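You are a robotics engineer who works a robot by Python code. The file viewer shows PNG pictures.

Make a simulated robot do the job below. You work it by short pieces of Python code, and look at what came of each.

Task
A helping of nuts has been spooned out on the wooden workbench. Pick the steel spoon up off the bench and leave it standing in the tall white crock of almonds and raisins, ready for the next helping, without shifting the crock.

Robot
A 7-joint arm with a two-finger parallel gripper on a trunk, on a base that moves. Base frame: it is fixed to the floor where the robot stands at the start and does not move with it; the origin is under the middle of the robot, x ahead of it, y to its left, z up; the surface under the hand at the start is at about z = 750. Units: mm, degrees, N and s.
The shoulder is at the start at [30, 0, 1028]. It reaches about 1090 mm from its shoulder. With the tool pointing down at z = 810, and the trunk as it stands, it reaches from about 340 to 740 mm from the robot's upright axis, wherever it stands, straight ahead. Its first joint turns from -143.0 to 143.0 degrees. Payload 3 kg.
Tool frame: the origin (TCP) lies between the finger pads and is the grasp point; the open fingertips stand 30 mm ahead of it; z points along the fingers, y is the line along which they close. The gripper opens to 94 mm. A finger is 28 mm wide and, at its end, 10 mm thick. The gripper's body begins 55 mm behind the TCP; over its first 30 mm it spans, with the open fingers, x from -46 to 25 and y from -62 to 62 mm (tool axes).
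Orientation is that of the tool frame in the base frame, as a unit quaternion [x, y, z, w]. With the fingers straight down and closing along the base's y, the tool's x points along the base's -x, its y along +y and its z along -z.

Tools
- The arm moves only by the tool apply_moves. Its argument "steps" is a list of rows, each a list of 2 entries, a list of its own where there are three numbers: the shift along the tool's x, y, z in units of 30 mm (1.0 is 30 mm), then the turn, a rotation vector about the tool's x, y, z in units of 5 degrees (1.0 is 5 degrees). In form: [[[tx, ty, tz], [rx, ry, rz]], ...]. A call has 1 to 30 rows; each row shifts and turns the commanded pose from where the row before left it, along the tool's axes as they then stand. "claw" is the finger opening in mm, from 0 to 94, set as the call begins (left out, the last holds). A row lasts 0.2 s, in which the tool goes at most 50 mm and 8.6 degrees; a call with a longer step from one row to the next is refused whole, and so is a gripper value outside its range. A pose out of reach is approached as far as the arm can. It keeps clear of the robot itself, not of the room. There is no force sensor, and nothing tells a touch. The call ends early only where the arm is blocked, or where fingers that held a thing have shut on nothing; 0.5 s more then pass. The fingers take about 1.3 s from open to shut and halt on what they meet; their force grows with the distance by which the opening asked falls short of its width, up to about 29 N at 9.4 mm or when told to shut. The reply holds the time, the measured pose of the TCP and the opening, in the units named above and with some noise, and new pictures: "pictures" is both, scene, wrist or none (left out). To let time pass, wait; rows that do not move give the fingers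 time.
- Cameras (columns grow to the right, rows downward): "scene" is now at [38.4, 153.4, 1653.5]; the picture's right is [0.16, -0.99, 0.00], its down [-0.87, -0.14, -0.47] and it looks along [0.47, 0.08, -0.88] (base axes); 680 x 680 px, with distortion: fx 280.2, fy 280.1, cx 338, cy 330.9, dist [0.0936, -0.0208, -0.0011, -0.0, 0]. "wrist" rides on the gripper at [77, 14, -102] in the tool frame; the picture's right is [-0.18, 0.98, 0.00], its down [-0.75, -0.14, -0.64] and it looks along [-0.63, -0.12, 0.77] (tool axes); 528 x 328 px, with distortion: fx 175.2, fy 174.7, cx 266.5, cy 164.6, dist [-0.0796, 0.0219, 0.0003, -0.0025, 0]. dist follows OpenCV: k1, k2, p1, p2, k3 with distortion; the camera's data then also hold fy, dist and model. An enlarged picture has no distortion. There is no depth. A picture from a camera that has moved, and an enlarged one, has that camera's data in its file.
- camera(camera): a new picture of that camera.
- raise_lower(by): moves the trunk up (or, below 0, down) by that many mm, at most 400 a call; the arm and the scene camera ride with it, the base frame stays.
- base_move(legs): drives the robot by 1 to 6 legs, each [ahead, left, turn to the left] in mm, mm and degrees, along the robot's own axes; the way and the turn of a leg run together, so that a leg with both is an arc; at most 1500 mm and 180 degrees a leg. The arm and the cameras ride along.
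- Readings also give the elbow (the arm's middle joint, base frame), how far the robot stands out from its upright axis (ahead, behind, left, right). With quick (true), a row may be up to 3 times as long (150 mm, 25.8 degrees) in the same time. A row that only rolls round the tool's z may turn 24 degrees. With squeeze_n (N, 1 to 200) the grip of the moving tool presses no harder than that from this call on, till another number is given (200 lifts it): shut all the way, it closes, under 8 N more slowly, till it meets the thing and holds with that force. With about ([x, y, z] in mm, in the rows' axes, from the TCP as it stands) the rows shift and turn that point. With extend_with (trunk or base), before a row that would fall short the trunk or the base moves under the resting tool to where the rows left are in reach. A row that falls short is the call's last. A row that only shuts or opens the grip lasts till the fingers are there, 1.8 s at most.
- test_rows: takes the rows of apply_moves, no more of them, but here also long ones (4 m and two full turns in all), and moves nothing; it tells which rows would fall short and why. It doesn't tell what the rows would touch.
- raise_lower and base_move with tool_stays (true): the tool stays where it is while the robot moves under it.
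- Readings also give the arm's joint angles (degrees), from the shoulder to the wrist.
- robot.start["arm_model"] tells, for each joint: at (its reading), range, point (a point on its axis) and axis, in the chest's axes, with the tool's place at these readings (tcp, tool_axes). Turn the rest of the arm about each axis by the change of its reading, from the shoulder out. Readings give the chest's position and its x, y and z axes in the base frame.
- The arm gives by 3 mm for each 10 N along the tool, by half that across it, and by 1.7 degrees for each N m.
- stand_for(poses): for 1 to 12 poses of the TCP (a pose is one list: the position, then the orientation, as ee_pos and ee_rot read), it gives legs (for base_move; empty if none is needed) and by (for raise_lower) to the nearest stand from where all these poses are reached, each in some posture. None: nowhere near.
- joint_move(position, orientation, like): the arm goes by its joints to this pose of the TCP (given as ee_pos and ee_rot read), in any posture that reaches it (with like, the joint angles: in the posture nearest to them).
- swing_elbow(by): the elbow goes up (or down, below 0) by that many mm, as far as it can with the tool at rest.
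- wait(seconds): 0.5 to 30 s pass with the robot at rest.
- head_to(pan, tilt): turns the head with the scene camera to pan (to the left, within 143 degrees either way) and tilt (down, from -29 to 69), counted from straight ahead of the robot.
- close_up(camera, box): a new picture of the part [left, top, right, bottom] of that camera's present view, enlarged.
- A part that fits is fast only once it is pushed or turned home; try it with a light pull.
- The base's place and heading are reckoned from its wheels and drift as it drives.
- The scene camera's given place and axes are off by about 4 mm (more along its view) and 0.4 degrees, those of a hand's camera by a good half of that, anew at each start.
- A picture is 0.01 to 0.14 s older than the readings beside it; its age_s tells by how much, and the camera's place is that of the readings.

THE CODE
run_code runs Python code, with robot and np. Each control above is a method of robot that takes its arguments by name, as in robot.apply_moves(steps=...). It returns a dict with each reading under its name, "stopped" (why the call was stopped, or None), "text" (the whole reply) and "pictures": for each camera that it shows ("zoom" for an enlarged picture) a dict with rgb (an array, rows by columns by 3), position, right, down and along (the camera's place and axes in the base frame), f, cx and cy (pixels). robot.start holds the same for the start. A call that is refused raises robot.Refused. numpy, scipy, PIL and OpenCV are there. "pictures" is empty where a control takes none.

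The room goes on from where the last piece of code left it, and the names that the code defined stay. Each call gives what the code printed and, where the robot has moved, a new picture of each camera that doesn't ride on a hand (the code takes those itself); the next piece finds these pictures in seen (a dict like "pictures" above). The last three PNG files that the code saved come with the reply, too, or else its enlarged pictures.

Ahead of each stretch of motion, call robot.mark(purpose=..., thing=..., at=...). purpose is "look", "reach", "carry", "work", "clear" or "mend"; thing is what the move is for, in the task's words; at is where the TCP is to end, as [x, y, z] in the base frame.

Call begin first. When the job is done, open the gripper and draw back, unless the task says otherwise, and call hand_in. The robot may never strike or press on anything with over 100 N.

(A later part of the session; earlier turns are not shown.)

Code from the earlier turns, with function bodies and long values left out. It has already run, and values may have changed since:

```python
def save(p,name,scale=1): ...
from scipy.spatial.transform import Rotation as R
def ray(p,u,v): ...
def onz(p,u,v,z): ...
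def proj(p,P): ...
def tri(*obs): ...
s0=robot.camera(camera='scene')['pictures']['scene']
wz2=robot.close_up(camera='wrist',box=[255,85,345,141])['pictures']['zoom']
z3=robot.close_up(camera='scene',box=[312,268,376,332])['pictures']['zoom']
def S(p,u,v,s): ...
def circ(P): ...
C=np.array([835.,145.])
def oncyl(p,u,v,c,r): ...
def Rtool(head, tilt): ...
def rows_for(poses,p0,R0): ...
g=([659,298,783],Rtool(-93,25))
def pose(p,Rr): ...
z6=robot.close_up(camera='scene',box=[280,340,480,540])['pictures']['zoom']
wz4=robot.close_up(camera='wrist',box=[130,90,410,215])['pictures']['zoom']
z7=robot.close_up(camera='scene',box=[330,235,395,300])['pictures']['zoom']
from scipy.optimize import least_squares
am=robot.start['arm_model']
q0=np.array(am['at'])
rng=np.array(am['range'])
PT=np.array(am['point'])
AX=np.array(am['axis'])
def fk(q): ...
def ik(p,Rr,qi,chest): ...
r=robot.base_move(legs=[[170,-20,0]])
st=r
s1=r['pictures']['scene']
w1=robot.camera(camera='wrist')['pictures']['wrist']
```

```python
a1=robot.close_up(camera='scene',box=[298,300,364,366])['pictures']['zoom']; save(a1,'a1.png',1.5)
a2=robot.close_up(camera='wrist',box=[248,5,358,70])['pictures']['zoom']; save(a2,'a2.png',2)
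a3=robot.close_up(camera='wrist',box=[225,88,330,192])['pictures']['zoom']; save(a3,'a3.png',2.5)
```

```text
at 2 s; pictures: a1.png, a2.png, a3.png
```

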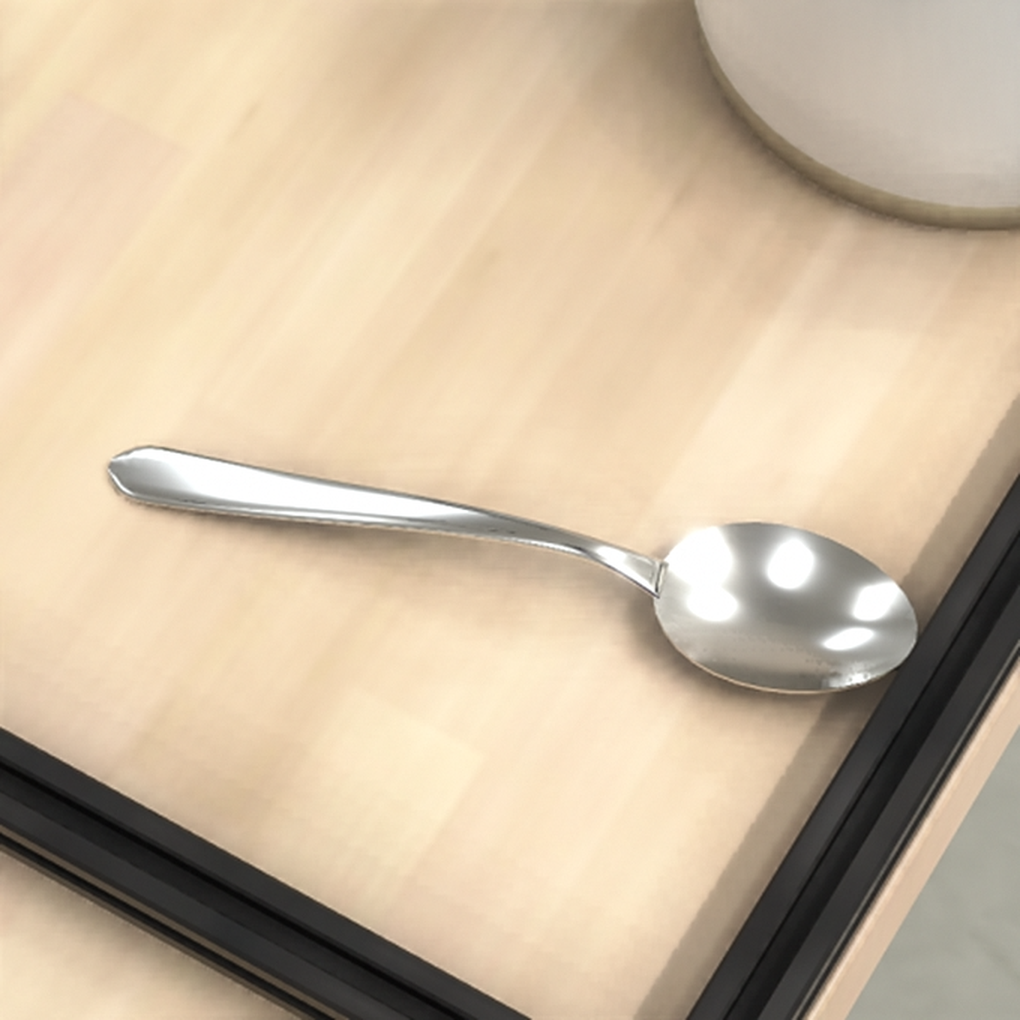

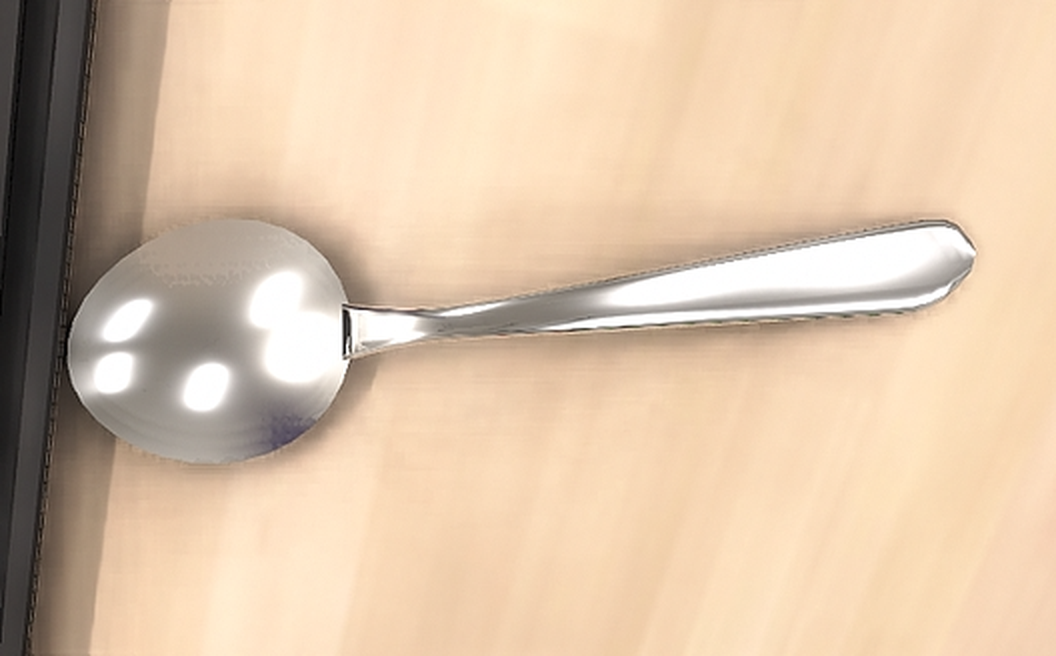

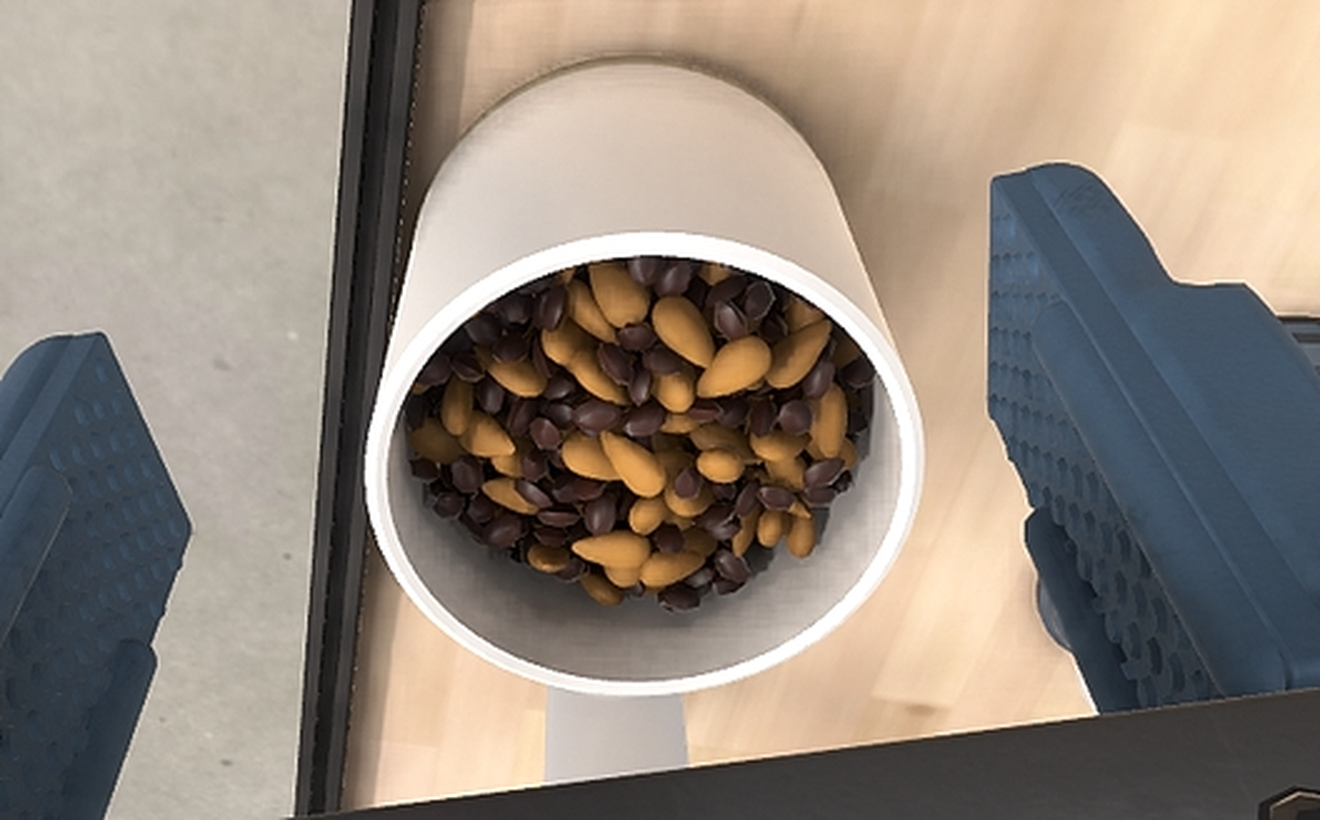

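```python
a4=robot.close_up(camera='scene',box=[330,254,396,320])['pictures']['zoom']; save(a4,'a4.png',1.5)
a5=robot.close_up(camera='wrist',box=[236,114,316,178])['pictures']['zoom']; save(a5,'a5.png',2.5)
```

```text
at 2 s; pictures: a4.png, a5.png
```

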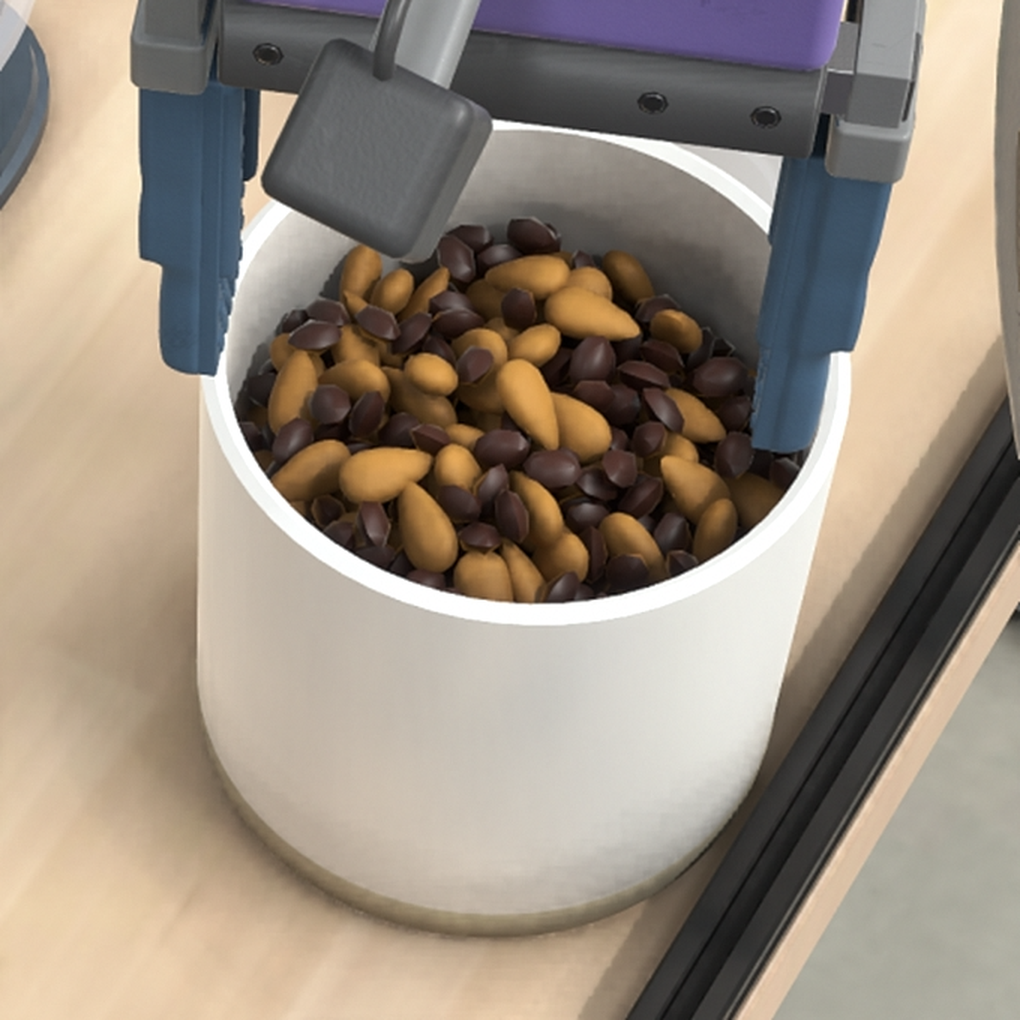

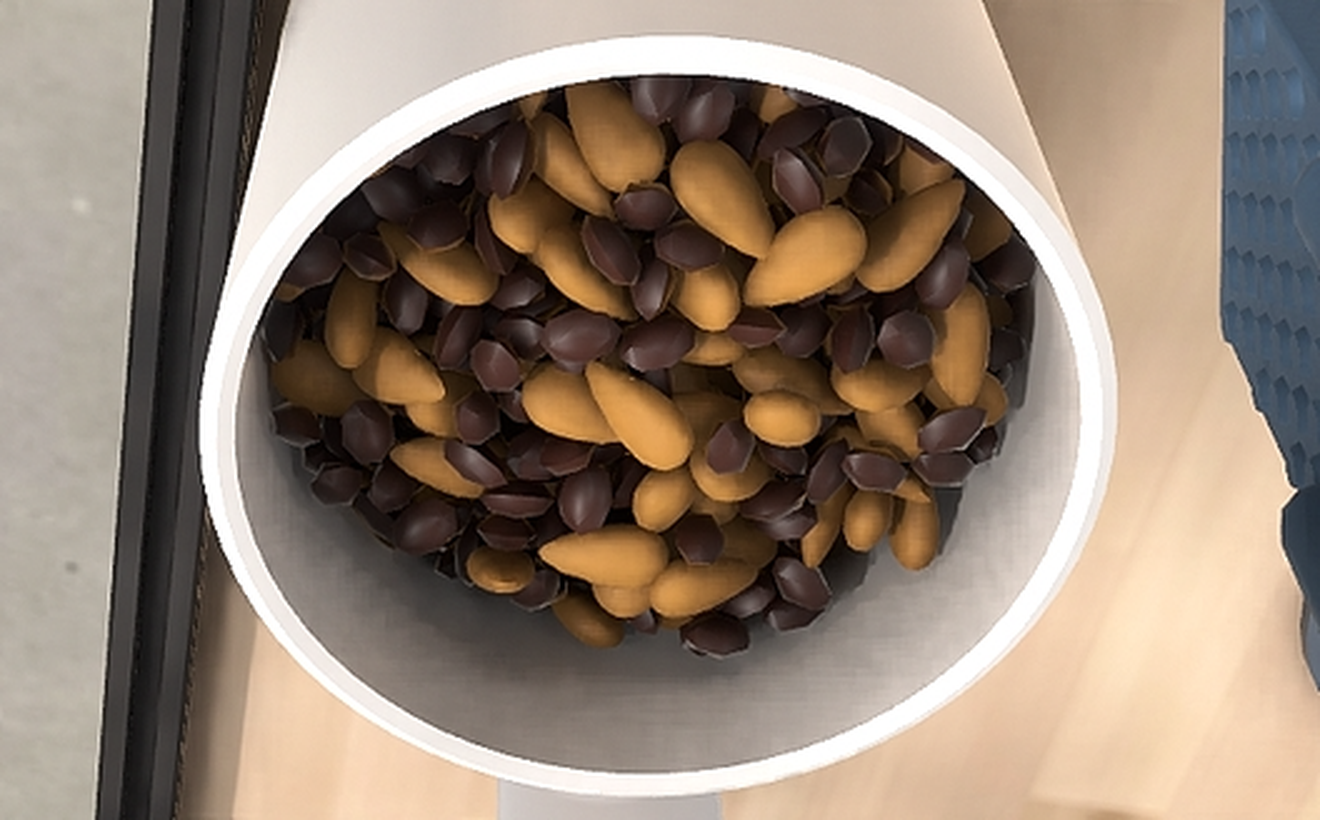

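```python
feat={'tip':((897,562),(79,370),(917,633),(67,353)),'neck':((649,519),(351,353),(660,579),(348,330)),'end':((114,424),(955,283),(108,468),(976,256))}
for n,(a,b,c,d) in feat.items():
    print(n,'now',tri(S(a1,*c,1.5),S(a2,*d,2)),'ww',tri(S(wz2,*b,2),S(a2,*d,2)),'ss',tri(S(z3,*a,1.5),S(a1,*c,1.5)))
# wood feature
tip=tri(S(a1,917,633,1.5),S(a2,67,353,2))[0]; end=tri(S(a1,108,468,1.5),S(a2,976,256,2))[0]
u=(tip-end);u[2]=0;L=np.linalg.norm(u);u/=L;n=np.cross([0,0,1],u);print(L,np.degrees(np.arctan2(u[1],u[0])))
def onplane(p,uu,v,P,n):
    o,d=ray(p,uu,v);return o+d*((P-o)@n)/(d@n)
for uv in [(150,432),(250,441),(350,451),(450,460),(520,471),(580,485),(620,504),(649,519),(897,562)]:
    X=onplane(*S(z3,*uv,1.5),end,n);print('z3',round((X-end)@u),X)
for uv in [(150,476),(250,491),(350,505),(450,519),(520,532),(580,545),(620,560),(660,579),(917,633)]:
    X=onplane(*S(a1,*uv,1.5),end,n);print('a1',round((X-end)@u),X)
for (u1,v1,v2) in [(930,221,307),(800,242,318),(700,261,324),(600,282,330),(500,301,335),(430,310,340),(215,219,463)]:
    A=onz(*S(a2,u1,v1,2),760);B=onz(*S(a2,u1,v2,2),760);print('w',round(((A+B)/2-end)@u),round(abs((A-B)@n),1),(A+B)/2)
rw=[(670,35),(400,105),(250,255),(200,420),(270,630),(450,765),(630,797),(850,755),(1040,610),(1117,400),(1050,205),(880,75)]
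rs=[(540,625),(400,601),(280,527),(202,390),(245,240),(530,121),(700,157),(850,390),(810,520),(700,594)]
for z in (875,880,885,890,895):
    print(z,circ([onz(*S(a5,*q,2.5),z) for q in rw]),circ([onz(*S(a4,*q,1.5),z) for q in rs]))
for a,b in [((640,332),(540,552)),((553,450),(590,364)),((432,460),(746,302)),((431,373),(781,418))]:
    print('nut',tri(S(a4,*a,1.5),S(a5,*b,2.5)))
```

```text
tip now (array([644.11, 138.06, 760.98]), [0.61, 0.61]) ww (array([643.71, 138.58, 767.32]), [0.53, 0.53]) ss (array([636.37, 137.06, 776.7 ]), [0.33, 0.33])
neck now (array([651.57, 198.82, 754.18]), [0.55, 0.55]) ww (array([650.8 , 197.95, 767.36]), [0.43, 0.43]) ss (array([643.66, 196.67, 769.72]), [0.48, 0.48])
end now (array([663.86, 334.23, 745.62]), [1.17, 1.17]) ww (array([663.19, 330.  , 758.34]), [0.41, 0.41]) ss (array([653.79, 328.65, 763.95]), [0.43, 0.43])
197.16279998549336 -95.75062927398804
z3 12 [662.61 321.81 749.71]
z3 38 [660.03 296.15 755.46]
z3 64 [657.48 270.88 760.7 ]
z3 89 [654.97 245.97 766.29]
z3 106 [653.23 228.7  768.22]
z3 121 [651.75 213.93 767.98]
z3 131 [650.74 203.94 763.83]
z3 138 [650.01 196.65 760.31]
z3 199 [643.95 136.52 765.5 ]
a1 12 [662.71 322.77 745.77]
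a1 37 [660.17 297.62 750.73]
a1 62 [657.67 272.8  756.13]
a1 86 [655.21 248.35 761.46]
a1 103 [653.52 231.5  763.51]
a1 118 [652.07 217.16 764.33]
a1 127 [651.11 207.63 761.67]
a1 137 [650.15 198.06 756.96]
a1 198 [644.04 137.45 761.34]
w 14 14.4 [662.8  320.49 760.  ]
w 41 12.8 [660.48 293.82 760.  ]
w 61 10.6 [658.7  273.11 760.  ]
w 82 8.2 [657.09 252.23 760.  ]
w 103 5.8 [655.2  231.16 760.  ]
w 118 5.1 [653.65 216.33 760.  ]
w 165 41.9 [648.72 170.35 760.  ]
875 (array([838.95, 147.14]), np.float64(75.30784625022036)) (array([835.93, 146.45]), np.float64(73.12072948564469))
880 (array([835.45, 147.48]), np.float64(74.05480388332734)) (array([831.85, 146.37]), np.float64(72.65110373429307))
885 (array([831.95, 147.81]), np.float64(72.80176151643573)) (array([827.77, 146.29]), np.float64(72.1814779829445))
890 (array([828.45, 148.15]), np.float64(71.54871914954917)) (array([823.69, 146.2 ]), np.float64(71.71185223159023))
895 (array([824.95, 148.49]), np.float64(70.29567678265295)) (array([819.62, 146.12]), np.float64(71.24222648023077))
nut (array([872.45, 121.83, 847.93]), [0.76, 0.76])
nut (array([834.21, 137.86, 847.84]), [0.47, 0.47])
nut (array([830.09, 165.67, 842.98]), [0.02, 0.02])
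nut (array([853.06, 169.01, 845.88]), [0.13, 0.13])
at 2 s; pictures: none, as the robot has not moved
```

```python
from scipy.spatial.transform import Slerp
from scipy.interpolate import CubicSpline
cur_p=np.array(st['ee_pos'],float);cur_R=R.from_quat(st['ee_rot'])
def bez(P,t):
    P=[np.array(p,float) for p in P]
    while len(P)>1: P=[a*(1-t)+b*t for a,b in zip(P[:-1],P[1:])]
    return P[0]
def ease(n,k=0.25):
    t=(np.arange(n)+.5)/n;v=np.minimum(1,np.minimum(t,1-t)/k);return np.cumsum(v)/v.sum()
def chk(rows): 
    a=np.array(rows);return len(a),round(np.linalg.norm(a[:,0],axis=1).max()*30,1),round(np.linalg.norm(a[:,1],axis=1).max()*5,1)
HEAD=-95.7;A=20
Rg=Rtool(HEAD,A);sdir=np.array([np.cos(np.radians(HEAD)),np.sin(np.radians(HEAD)),0])
E=np.array([663.3,332,750.])
F=E+55*sdir+[0,0,1.5+14*np.sin(np.radians(A))]
G=F-Rg.apply([0,0,30]);PRE=G+[0,8,60]
sl=Slerp([0,1],R.concatenate([cur_R,Rg]))
app=[(bez([cur_p,PRE+[0,10,130],PRE],t),sl(t)) for t in ease(15,0.2)]
rows=rows_for(app,cur_p,cur_R);print(G,PRE,chk(rows))
print(robot.test_rows(steps=rows)['text'])
for head in (-95.7,-110,-125):
    s=np.array([np.cos(np.radians(head)),np.sin(np.radians(head)),0]);Rf=Rtool(head,-55)
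    Ff=np.r_[833,147,905]-62*s;ax=np.cos(np.radians(75))*s-np.array([0,0,np.sin(np.radians(75))])
    T=Ff-Rf.apply([0,0,30])
    ps=app[2::3]+[(G,Rg),(G+[0,0,60],Rg),(G+[30,0,200],Rtool((HEAD+head)/2,-15)),(T-ax*150,Rf),(T-ax*70,Rf),(T,Rf),(T-Rf.apply([0,0,100])+[0,0,50],Rf)]
    print(head,T,robot.test_rows(steps=rows_for(ps,cur_p,cur_R))['text'])
```

```text
[658.86 287.48 784.48] [658.86 295.48 844.48] (15, np.float64(27.9), np.float64(8.1))
every row is in reach
-95.7 [836.72 184.24 922.21] every row is in reach
-110 [845.8  182.17 922.21] every row is in reach
-125 [854.47 177.66 922.21] every row is in reach
at 2 s; pictures: scene
```

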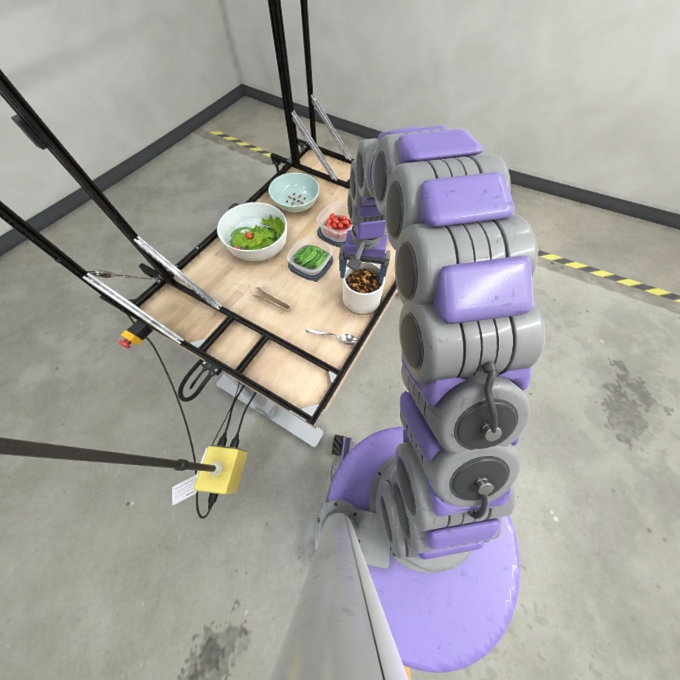

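```python
cmd_p,cmd_R=cur_p.copy(),cur_R
def go(ps,**kw):
    global cmd_p,cmd_R,st
    rows=rows_for(ps,cmd_p,cmd_R);print(chk(rows))
    st=robot.apply_moves(steps=rows,**kw)
    cmd_p,cmd_R=np.array(ps[-1][0],float),ps[-1][1]
    print(st['text'],'\nstopped',st['stopped'],'\nerr',np.array(st['ee_pos'])-cmd_p,np.degrees((R.from_quat(st['ee_rot'])*cmd_R.inv()).as_rotvec()))
    return st
robot.mark(purpose='reach',thing='steel spoon',at=G.round().tolist())
r=go(app,claw=40,pictures='both')
w2=r['pictures']['wrist'];s2=r['pictures']['scene'];save(w2,'w2.png',2)
c=proj(s2,[657,260,780])[0]
b1=robot.close_up(camera='scene',box=[c[0]-45,c[1]-45,c[0]+45,c[1]+45])['pictures']['zoom'];save(b1,'b1.png',1.5)
b2=robot.close_up(camera='wrist',box=[190,30,340,200])['pictures']['zoom'];save(b2,'b2.png',2.5)
```

```text
(15, np.float64(27.9), np.float64(8.1))
clock: 5.6
ee_pos: [656.9, 295.8, 846.1]
ee_rot: [0.729, 0.662, -0.128, 0.116]
gripper_width: 39.9
joint angles: [-14.6, 24.3, -20.1, 12.5, 0.4, 23.4, 147.4]
elbow: [545.0, 262.2, 1234.2]
joints allow a turn about the tool's z of: [20.0, -320.0]
trunk travel left (down, up): [-120.0, 270.0]
robot x, y, heading: [163.4, -19.0, 0.1]
stands out: [569.0, 295.0, 453.0, 270.0]
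chest position: [163.5, -16.4, 1113.3]
chest axes: [[1.0, 0.0019, -0.0024], [-0.0019, 1.0, -0.003], [0.0024, 0.003, 1.0]]
head pan, tilt: [9.4, 61.7] 
stopped None 
err [-1.96  0.32  1.62] [0.1  0.01 0.18]
at 6 s; pictures: scene, w2.png, b1.png, b2.png
```

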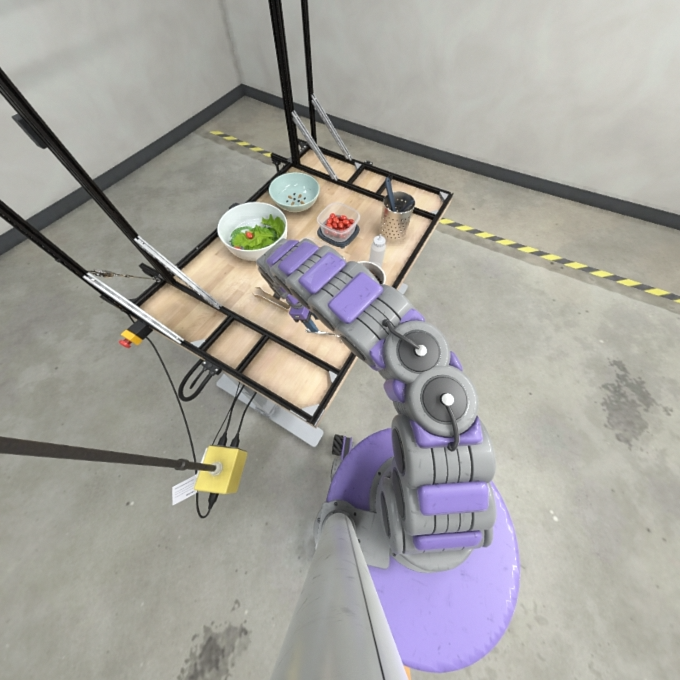

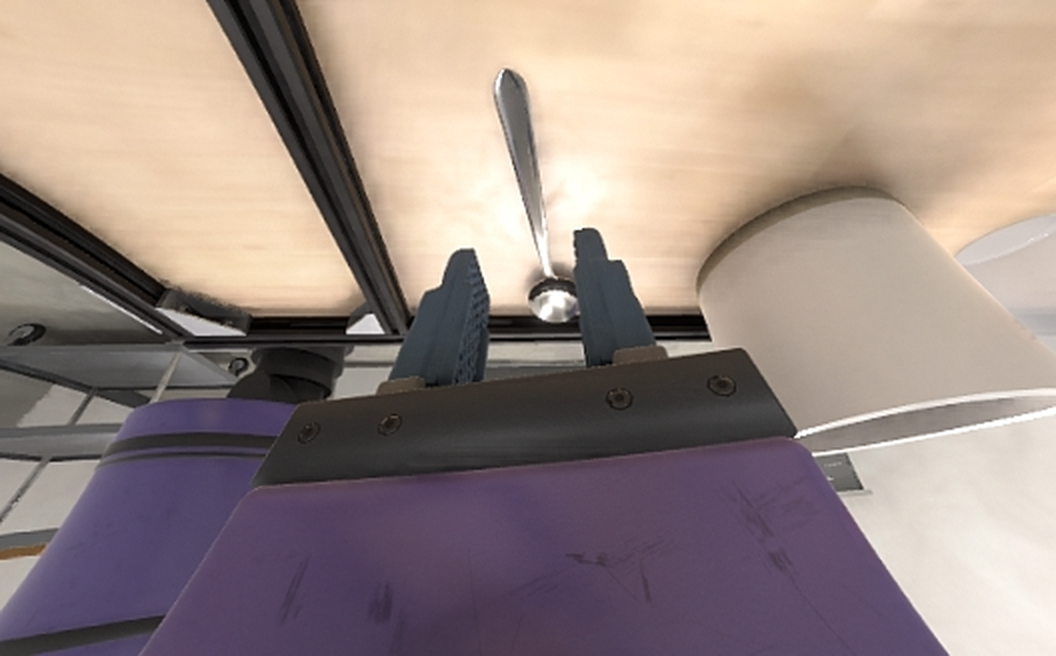

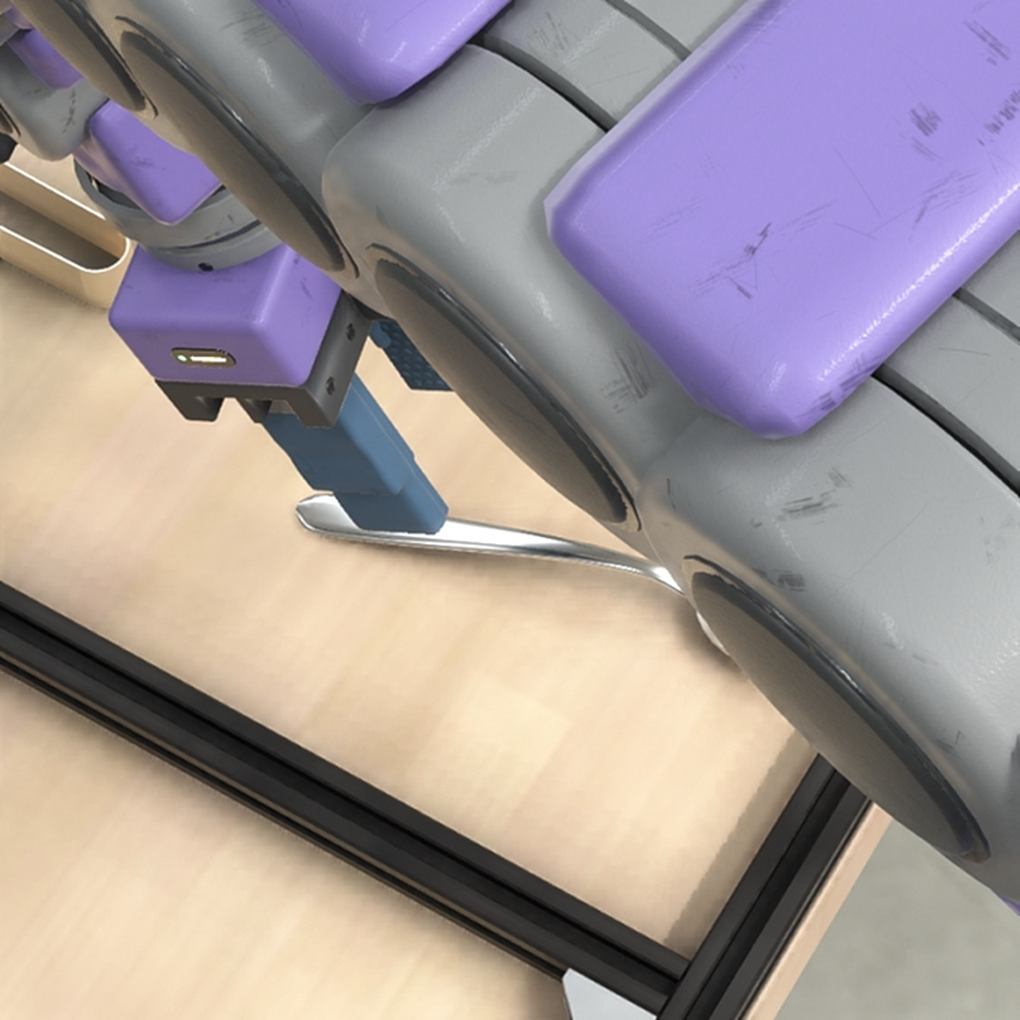

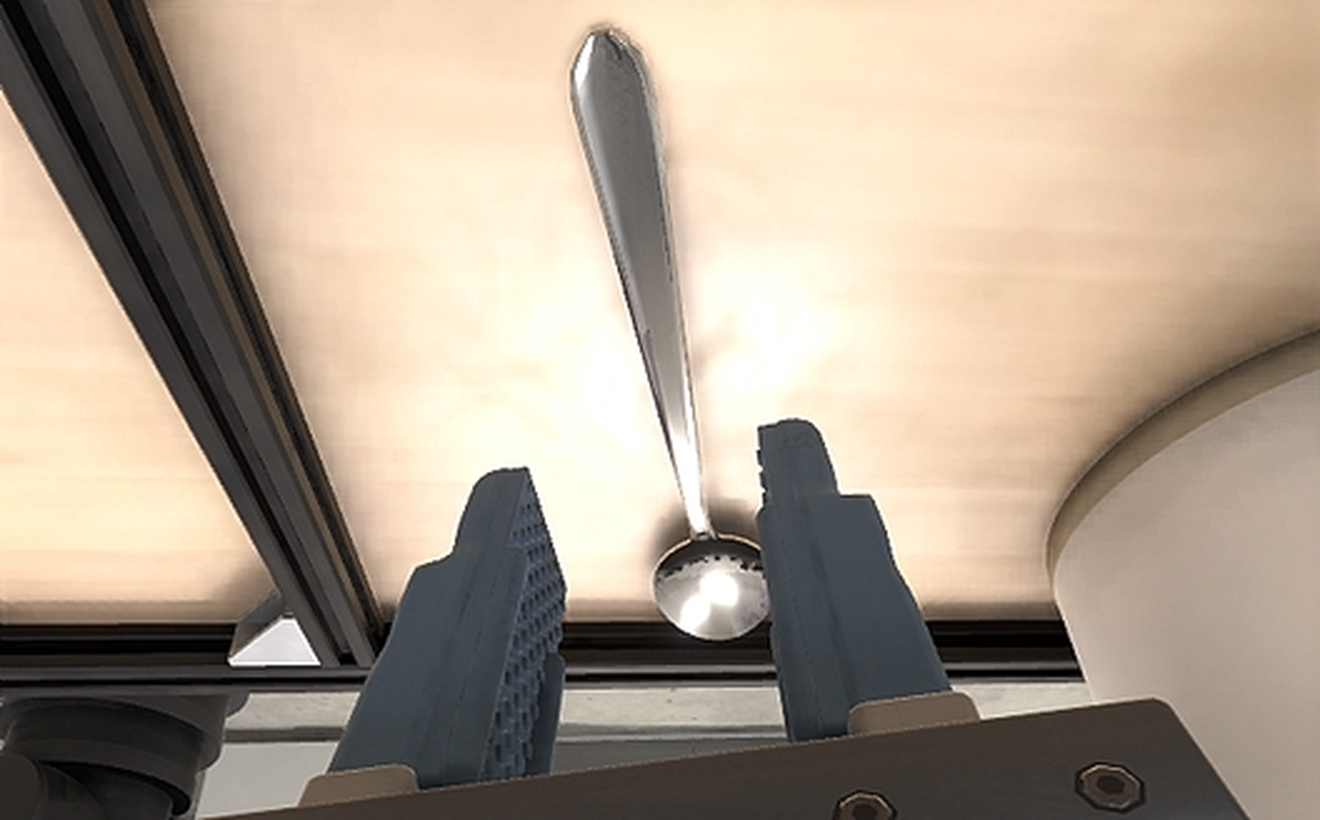

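```python
for n,o,c,d in [('tip',(722,640),(917,633),(67,353)),('end',(603,29),(108,468),(976,256))]:
    print(n,'w-w',tri(S(b2,*o,2.5),S(a2,*d,2)),'w-s',tri(S(b2,*o,2.5),S(a1,*c,1.5)))
print('w0',tri(S(b2,603,29,2.5),S(wz2,955,283,2)),tri(S(b2,722,640,2.5),S(wz2,79,370,2)))
Pm=np.array(st['ee_pos']);Rm=R.from_quat(st['ee_rot'])
def totool(X): return Rm.inv().apply(X-Pm)
print('cam in tool',totool(np.array(b2['position'])))
# finger corners on the pad planes
for uv,y in [((527,467),-20),((567,590),-20),((758,427),20)]:
    print(totool(onplane(*S(b2,*uv,2.5),Pm+Rm.apply([0,y,0]),Rm.apply([0,1,0]))))
for X in [(14,-20,30),(-14,-20,30),(14,20,30)]: print(X,(proj(b2,Pm+Rm.apply(X))+.5)*2.5,(proj(b1,Pm+Rm.apply(X))+.5)*1.5)
P00=np.array(robot.start['ee_pos']);R00=R.from_quat(robot.start['ee_rot'])
for uv,y in [((293,249),-47),((333,338),-47),((706,177),47),((704,287),47)]:
    print('open',R00.inv().apply(onplane(*S(wz4,*uv,2),P00+R00.apply([0,y,0]),R00.apply([0,1,0]))-P00))
for z in (745,748,751,754):
    print(z,circ([onz(*S(w2,*q,2),z) for q in [(697,280),(710,253),(740,226),(780,201),(820,188),(860,186),(885,191)]]),circ([onz(*S(a4,*q,1.5),z) for q in [(212,770),(250,835),(330,897),(420,930),(500,938),(600,922),(680,880),(740,825)]]))
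print('bottle',onz(s2,379,238,900),onz(s2,379,238,880))
```

```text
tip w-w (array([643.62, 138.5 , 757.27]), [0.53, 0.53]) w-s (array([644.3 , 138.01, 757.81]), [1.45, 1.45])
end w-w (array([664.2 , 335.14, 746.33]), [0.04, 0.04]) w-s (array([664.07, 333.81, 743.48]), [0.33, 0.33])
w0 (array([666.02, 334.34, 748.13]), [2.21, 2.21]) (array([645.14, 138.01, 758.39]), [2.38, 2.38])
cam in tool [  75.82   15.45 -102.21]
[ 16.65 -20.    25.94]
[ -9.93 -20.    25.9 ]
[20.5  20.   17.34]
(14, -20, 30) [[534.75 470.34]] [[359.78 494.77]]
(-14, -20, 30) [[574.63 594.95]] [[441.65 499.68]]
(14, 20, 30) [[756.18 431.43]] [[399.4  384.23]]
open [ 18.42 -47.    22.8 ]
open [ -6.57 -47.    22.42]
open [12.66 47.   35.22]
open [-17.36  47.    35.68]
745 (array([834.54, 148.28]), np.float64(70.07932838103731)) (array([836.74, 146.96]), np.float64(73.65984205028235))
748 (array([831.88, 152.68]), np.float64(68.8527357020827)) (array([834.64, 146.91]), np.float64(73.4166064683936))
751 (array([829.22, 157.09]), np.float64(67.62614302314253)) (array([832.54, 146.87]), np.float64(73.17337088649313))
754 (array([826.56, 161.49]), np.float64(66.39955034420063)) (array([830.44, 146.82]), np.float64(72.93013530459086))
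bottle [1003.53  116.51  900.  ] [1024.87  116.    880.  ]
at 6 s; pictures: none, as the robot has not moved
```

```python
c1=robot.close_up(camera='wrist',box=[215,105,320,170])['pictures']['zoom'];save(c1,'c1.png',2)
c2=robot.close_up(camera='wrist',box=[215,25,305,85])['pictures']['zoom'];save(c2,'c2.png',2)
c3=robot.close_up(camera='wrist',box=[150,135,240,190])['pictures']['zoom'];save(c3,'c3.png',2)
ee=[robot.camera(camera='wrist') for i in range(5)]
print(ee[0].keys()); print([e['pictures']['wrist']['position'] for e in ee])
print(b2['position'],c1['position'],w2['position'],a2['position'],w1['position'])
```

```text
dict_keys(['stopped', 'text', 'taken', 'pictures'])
[array([682.5, 399.9, 916.4]), array([682.5, 399.9, 916.4]), array([682.5, 399.9, 916.4]), array([682.5, 399.9, 916.4]), array([682.5, 399.9, 916.4])]
[682.5 399.9 916.4] [682.5 399.9 916.4] [682.5 399.9 916.4] [ 628.6  167.5 1175.5] [ 628.6  167.5 1175.5]
at 6 s; pictures: c1.png, c2.png, c3.png
```

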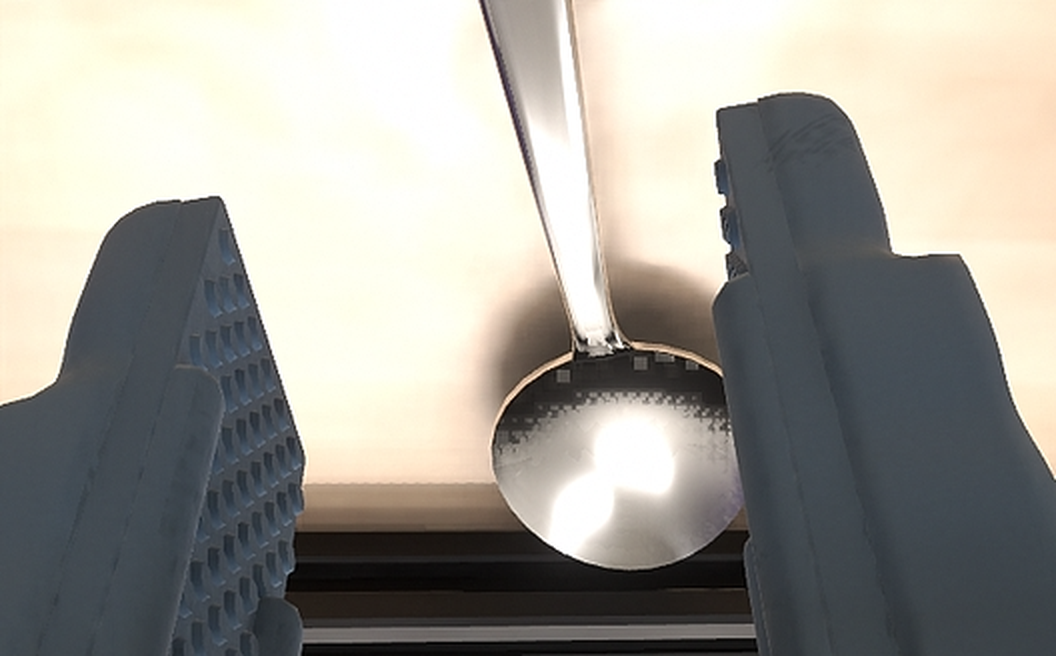

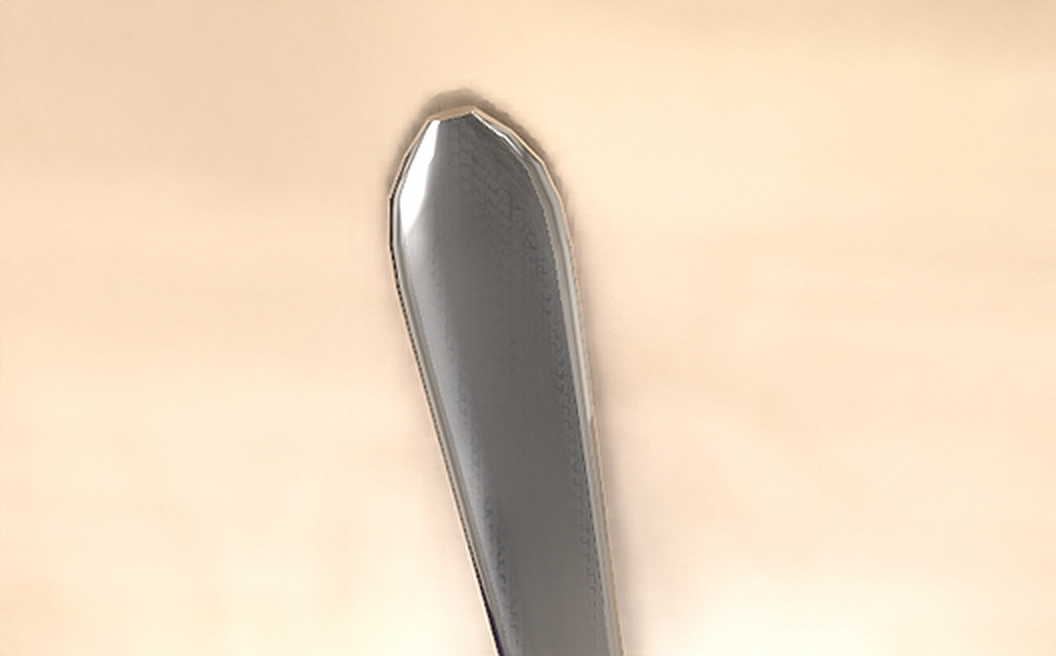

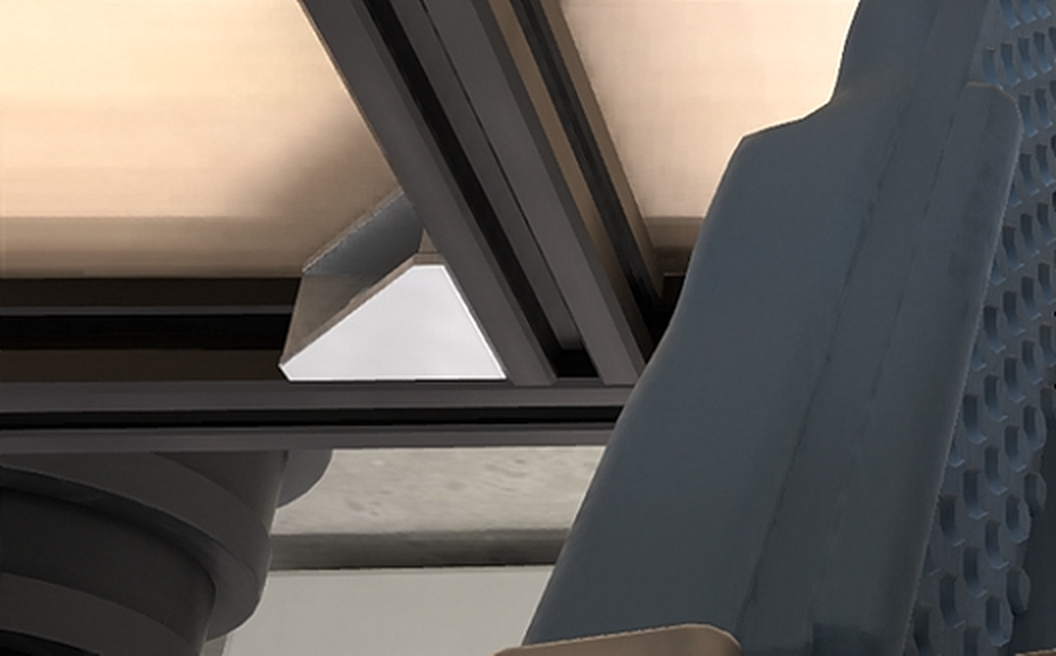

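```python
def adj(p,e,ex=None):
    B=np.c_[p['right'],p['down'],p['along']];q={k:v for k,v in p.items() if k!='rgb'}
    B2=B@R.from_rotvec(np.radians(e[3:6])).as_matrix();pos=np.array(p['position'])+B@e[:3]
    if ex is not None:
        pos=pos+ex[:3];B2=R.from_rotvec(np.radians(ex[3:6])).as_matrix()@B2
    q['position']=pos;q['right'],q['down'],q['along']=B2.T;return q
def ang(p,uv,s,X):
    o,d=ray(*S(p,*uv,s));w=(X-o)/np.linalg.norm(X-o);return np.degrees(np.cross(d,w))/0.06
fw=[(697,280),(710,253),(740,226),(780,201),(820,188),(860,186),(885,191)]
fs=[(250,835),(330,897),(420,930),(500,938),(600,922),(680,880)]
def res(x):
    ew,es=x[:6],x[6:12];n1,n2,n3=x[12:18],x[18:24],x[24:30];T,En=x[30:33],x[33:36];hw,fz,gy=x[36:39];cc=x[39:41];rr,rz,fr,tz=x[41:45]
    o=[ew[:3]/2.2,ew[3:]/.22,es[:3]/np.array([4,4,7]),es[3:]/.4]
    for nn in (n1,n2,n3): o+=[nn[:3]/.7,nn[3:]/.08]
    o+=[[(hw-13.5)/1,(fz-30)/.7,gy/.4,(En[2]-tz-1.2)/.5]]
    W1=lambda p:adj(p,ew,n1);W2=lambda p:adj(p,ew,n2);S1=lambda p:adj(p,es);W0=lambda p:adj(p,ew,n3)
    o+=[ang(W1(a2),(67,353),2,T)*.4,ang(W1(a2),(976,256),2,En),ang(S1(a1),(917,633),1.5,T),ang(S1(a1),(108,468),1.5,En)*2,ang(W2(c1),(640,571),2,T)*.4,ang(W2(c2),(451,111),2,En),ang(S1(b1),(296,511),1.5,En)]
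    FP=lambda sx,y,P=Pm,Q=Rm:P+Q.apply([sx*hw,y+np.sign(y)*gy,fz])
    o+=[ang(W2(c1),(220,196),2,FP(1,-20))*.5,ang(W2(c1),(305,461),2,FP(-1,-20))*.5,ang(W2(c1),(717,109),2,FP(1,20))*.5]
    for uv,sx,y in [((293,249),1,-47),((333,338),-1,-47),((706,177),1,47),((704,287),-1,47)]: o.append(ang(W0(wz4),uv,2,FP(sx,y,P00,R00))*.4)
    for q in rw: o.append([(np.linalg.norm(onz(*S(W1(a5),*q,2.5),rz)[:2]-cc)-rr)/.7])
    for q in rs: o.append([(np.linalg.norm(onz(*S(S1(a4),*q,1.5),rz)[:2]-cc)-rr)/.7])
    for q in fw: o.append([(np.linalg.norm(onz(*S(W2(w2),*q,2),tz)[:2]-cc)-fr)/1.5])
    for q in fs: o.append([(np.linalg.norm(onz(*S(S1(a4),*q,1.5),tz)[:2]-cc)-fr)/1.5])
    return np.concatenate([np.ravel(a) for a in o])
x0=np.r_[np.zeros(30),643.6,138.5,757.3,664.2,335,746.3,13.5,30,0,833,147,72,882,70,745]
sol=least_squares(res,x0);x=sol.x;sd=np.sqrt(np.diag(np.linalg.inv(sol.jac.T@sol.jac)))
print(sol.cost,'\new',x[:6],'es',x[6:12],'\nn',x[12:30],'\ntip',x[30:33],'end',x[33:36],sd[33:36],'\nfinger',x[36:39],'crock',x[39:45],sd[39:45])
EW,ES=x[:6].copy(),x[6:12].copy()
```

```text
22.85543115546017 
ew [ 0.83  0.59  1.66  0.11  0.18 -0.15] es [-2.04  2.47 -2.32  0.24  0.02 -0.17] 
n [-0.15 -0.37 -0.48 -0.02  0.04 -0.01 -0.64  0.42  0.44 -0.02 -0.   -0.01
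  0.5   1.1  -0.15  0.02 -0.01  0.04] 
tip [644.98 139.46 759.56] end [663.61 334.42 748.19] [0.44 0.85 1.62] 
finger [13.66 29.81  0.56] crock [834.3  148.81  73.21 880.73  70.56 746.85] [1.05 1.09 0.37 1.63 0.88 1.6 ]
at 6 s; pictures: none, as the robot has not moved
```

```python
E=x[33:36].copy();TIP=x[30:33].copy();TZ=x[44];CC=x[39:41].copy();RZ=x[42]
sdir=TIP-E;sdir[2]=0;sdir/=np.linalg.norm(sdir)
OFF=np.array([-1.5,0.0,1.8])
F=np.r_[(E+56*sdir)[:2],TZ+1.2+13.7*np.sin(np.radians(A))]
G=F-Rg.apply([0,0,30]);print(G)
p0=cmd_p.copy();Gc=G-OFF
r=go([(bez([p0,Gc+[0,0,25],Gc],t),Rg) for t in (0.15,0.42,0.68,0.86,0.96,1)],pictures='both')
w3=r['pictures']['wrist'];s3=r['pictures']['scene'];save(w3,'w3.png',2)
c=proj(s3,[657,270,760])[0]
d1=robot.close_up(camera='scene',box=[c[0]-32,c[1]-32,c[0]+32,c[1]+32])['pictures']['zoom'];save(d1,'d1.png',1.5)
d2=robot.close_up(camera='wrist',box=[200,55,330,195])['pictures']['zoom'];save(d2,'d2.png',2.5)
```

```text
[659.3  288.88 780.93]
(6, np.float64(19.6), np.float64(0.0))
clock: 6.9
ee_pos: [658.5, 288.4, 782.4]
ee_rot: [0.729, 0.661, -0.129, 0.117]
gripper_width: 39.5
joint angles: [-14.2, 27.4, -19.3, 11.7, -6.2, 22.2, 150.8]
elbow: [558.9, 259.8, 1178.7]
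joints allow a turn about the tool's z of: [20.0, -320.0]
trunk travel left (down, up): [-120.0, 270.0]
robot x, y, heading: [163.5, -19.0, 0.1]
stands out: [569.0, 295.0, 446.0, 270.0]
chest position: [163.0, -16.8, 1113.4]
chest axes: [[1.0, 0.0019, -0.0018], [-0.0019, 1.0, -0.0026], [0.0018, 0.0026, 1.0]]
head pan, tilt: [9.4, 61.7] 
stopped None 
err [-2.3  -0.48  3.27] [-0.07  0.    0.1 ]
at 7 s; pictures: scene, w3.png, d1.png, d2.png
```

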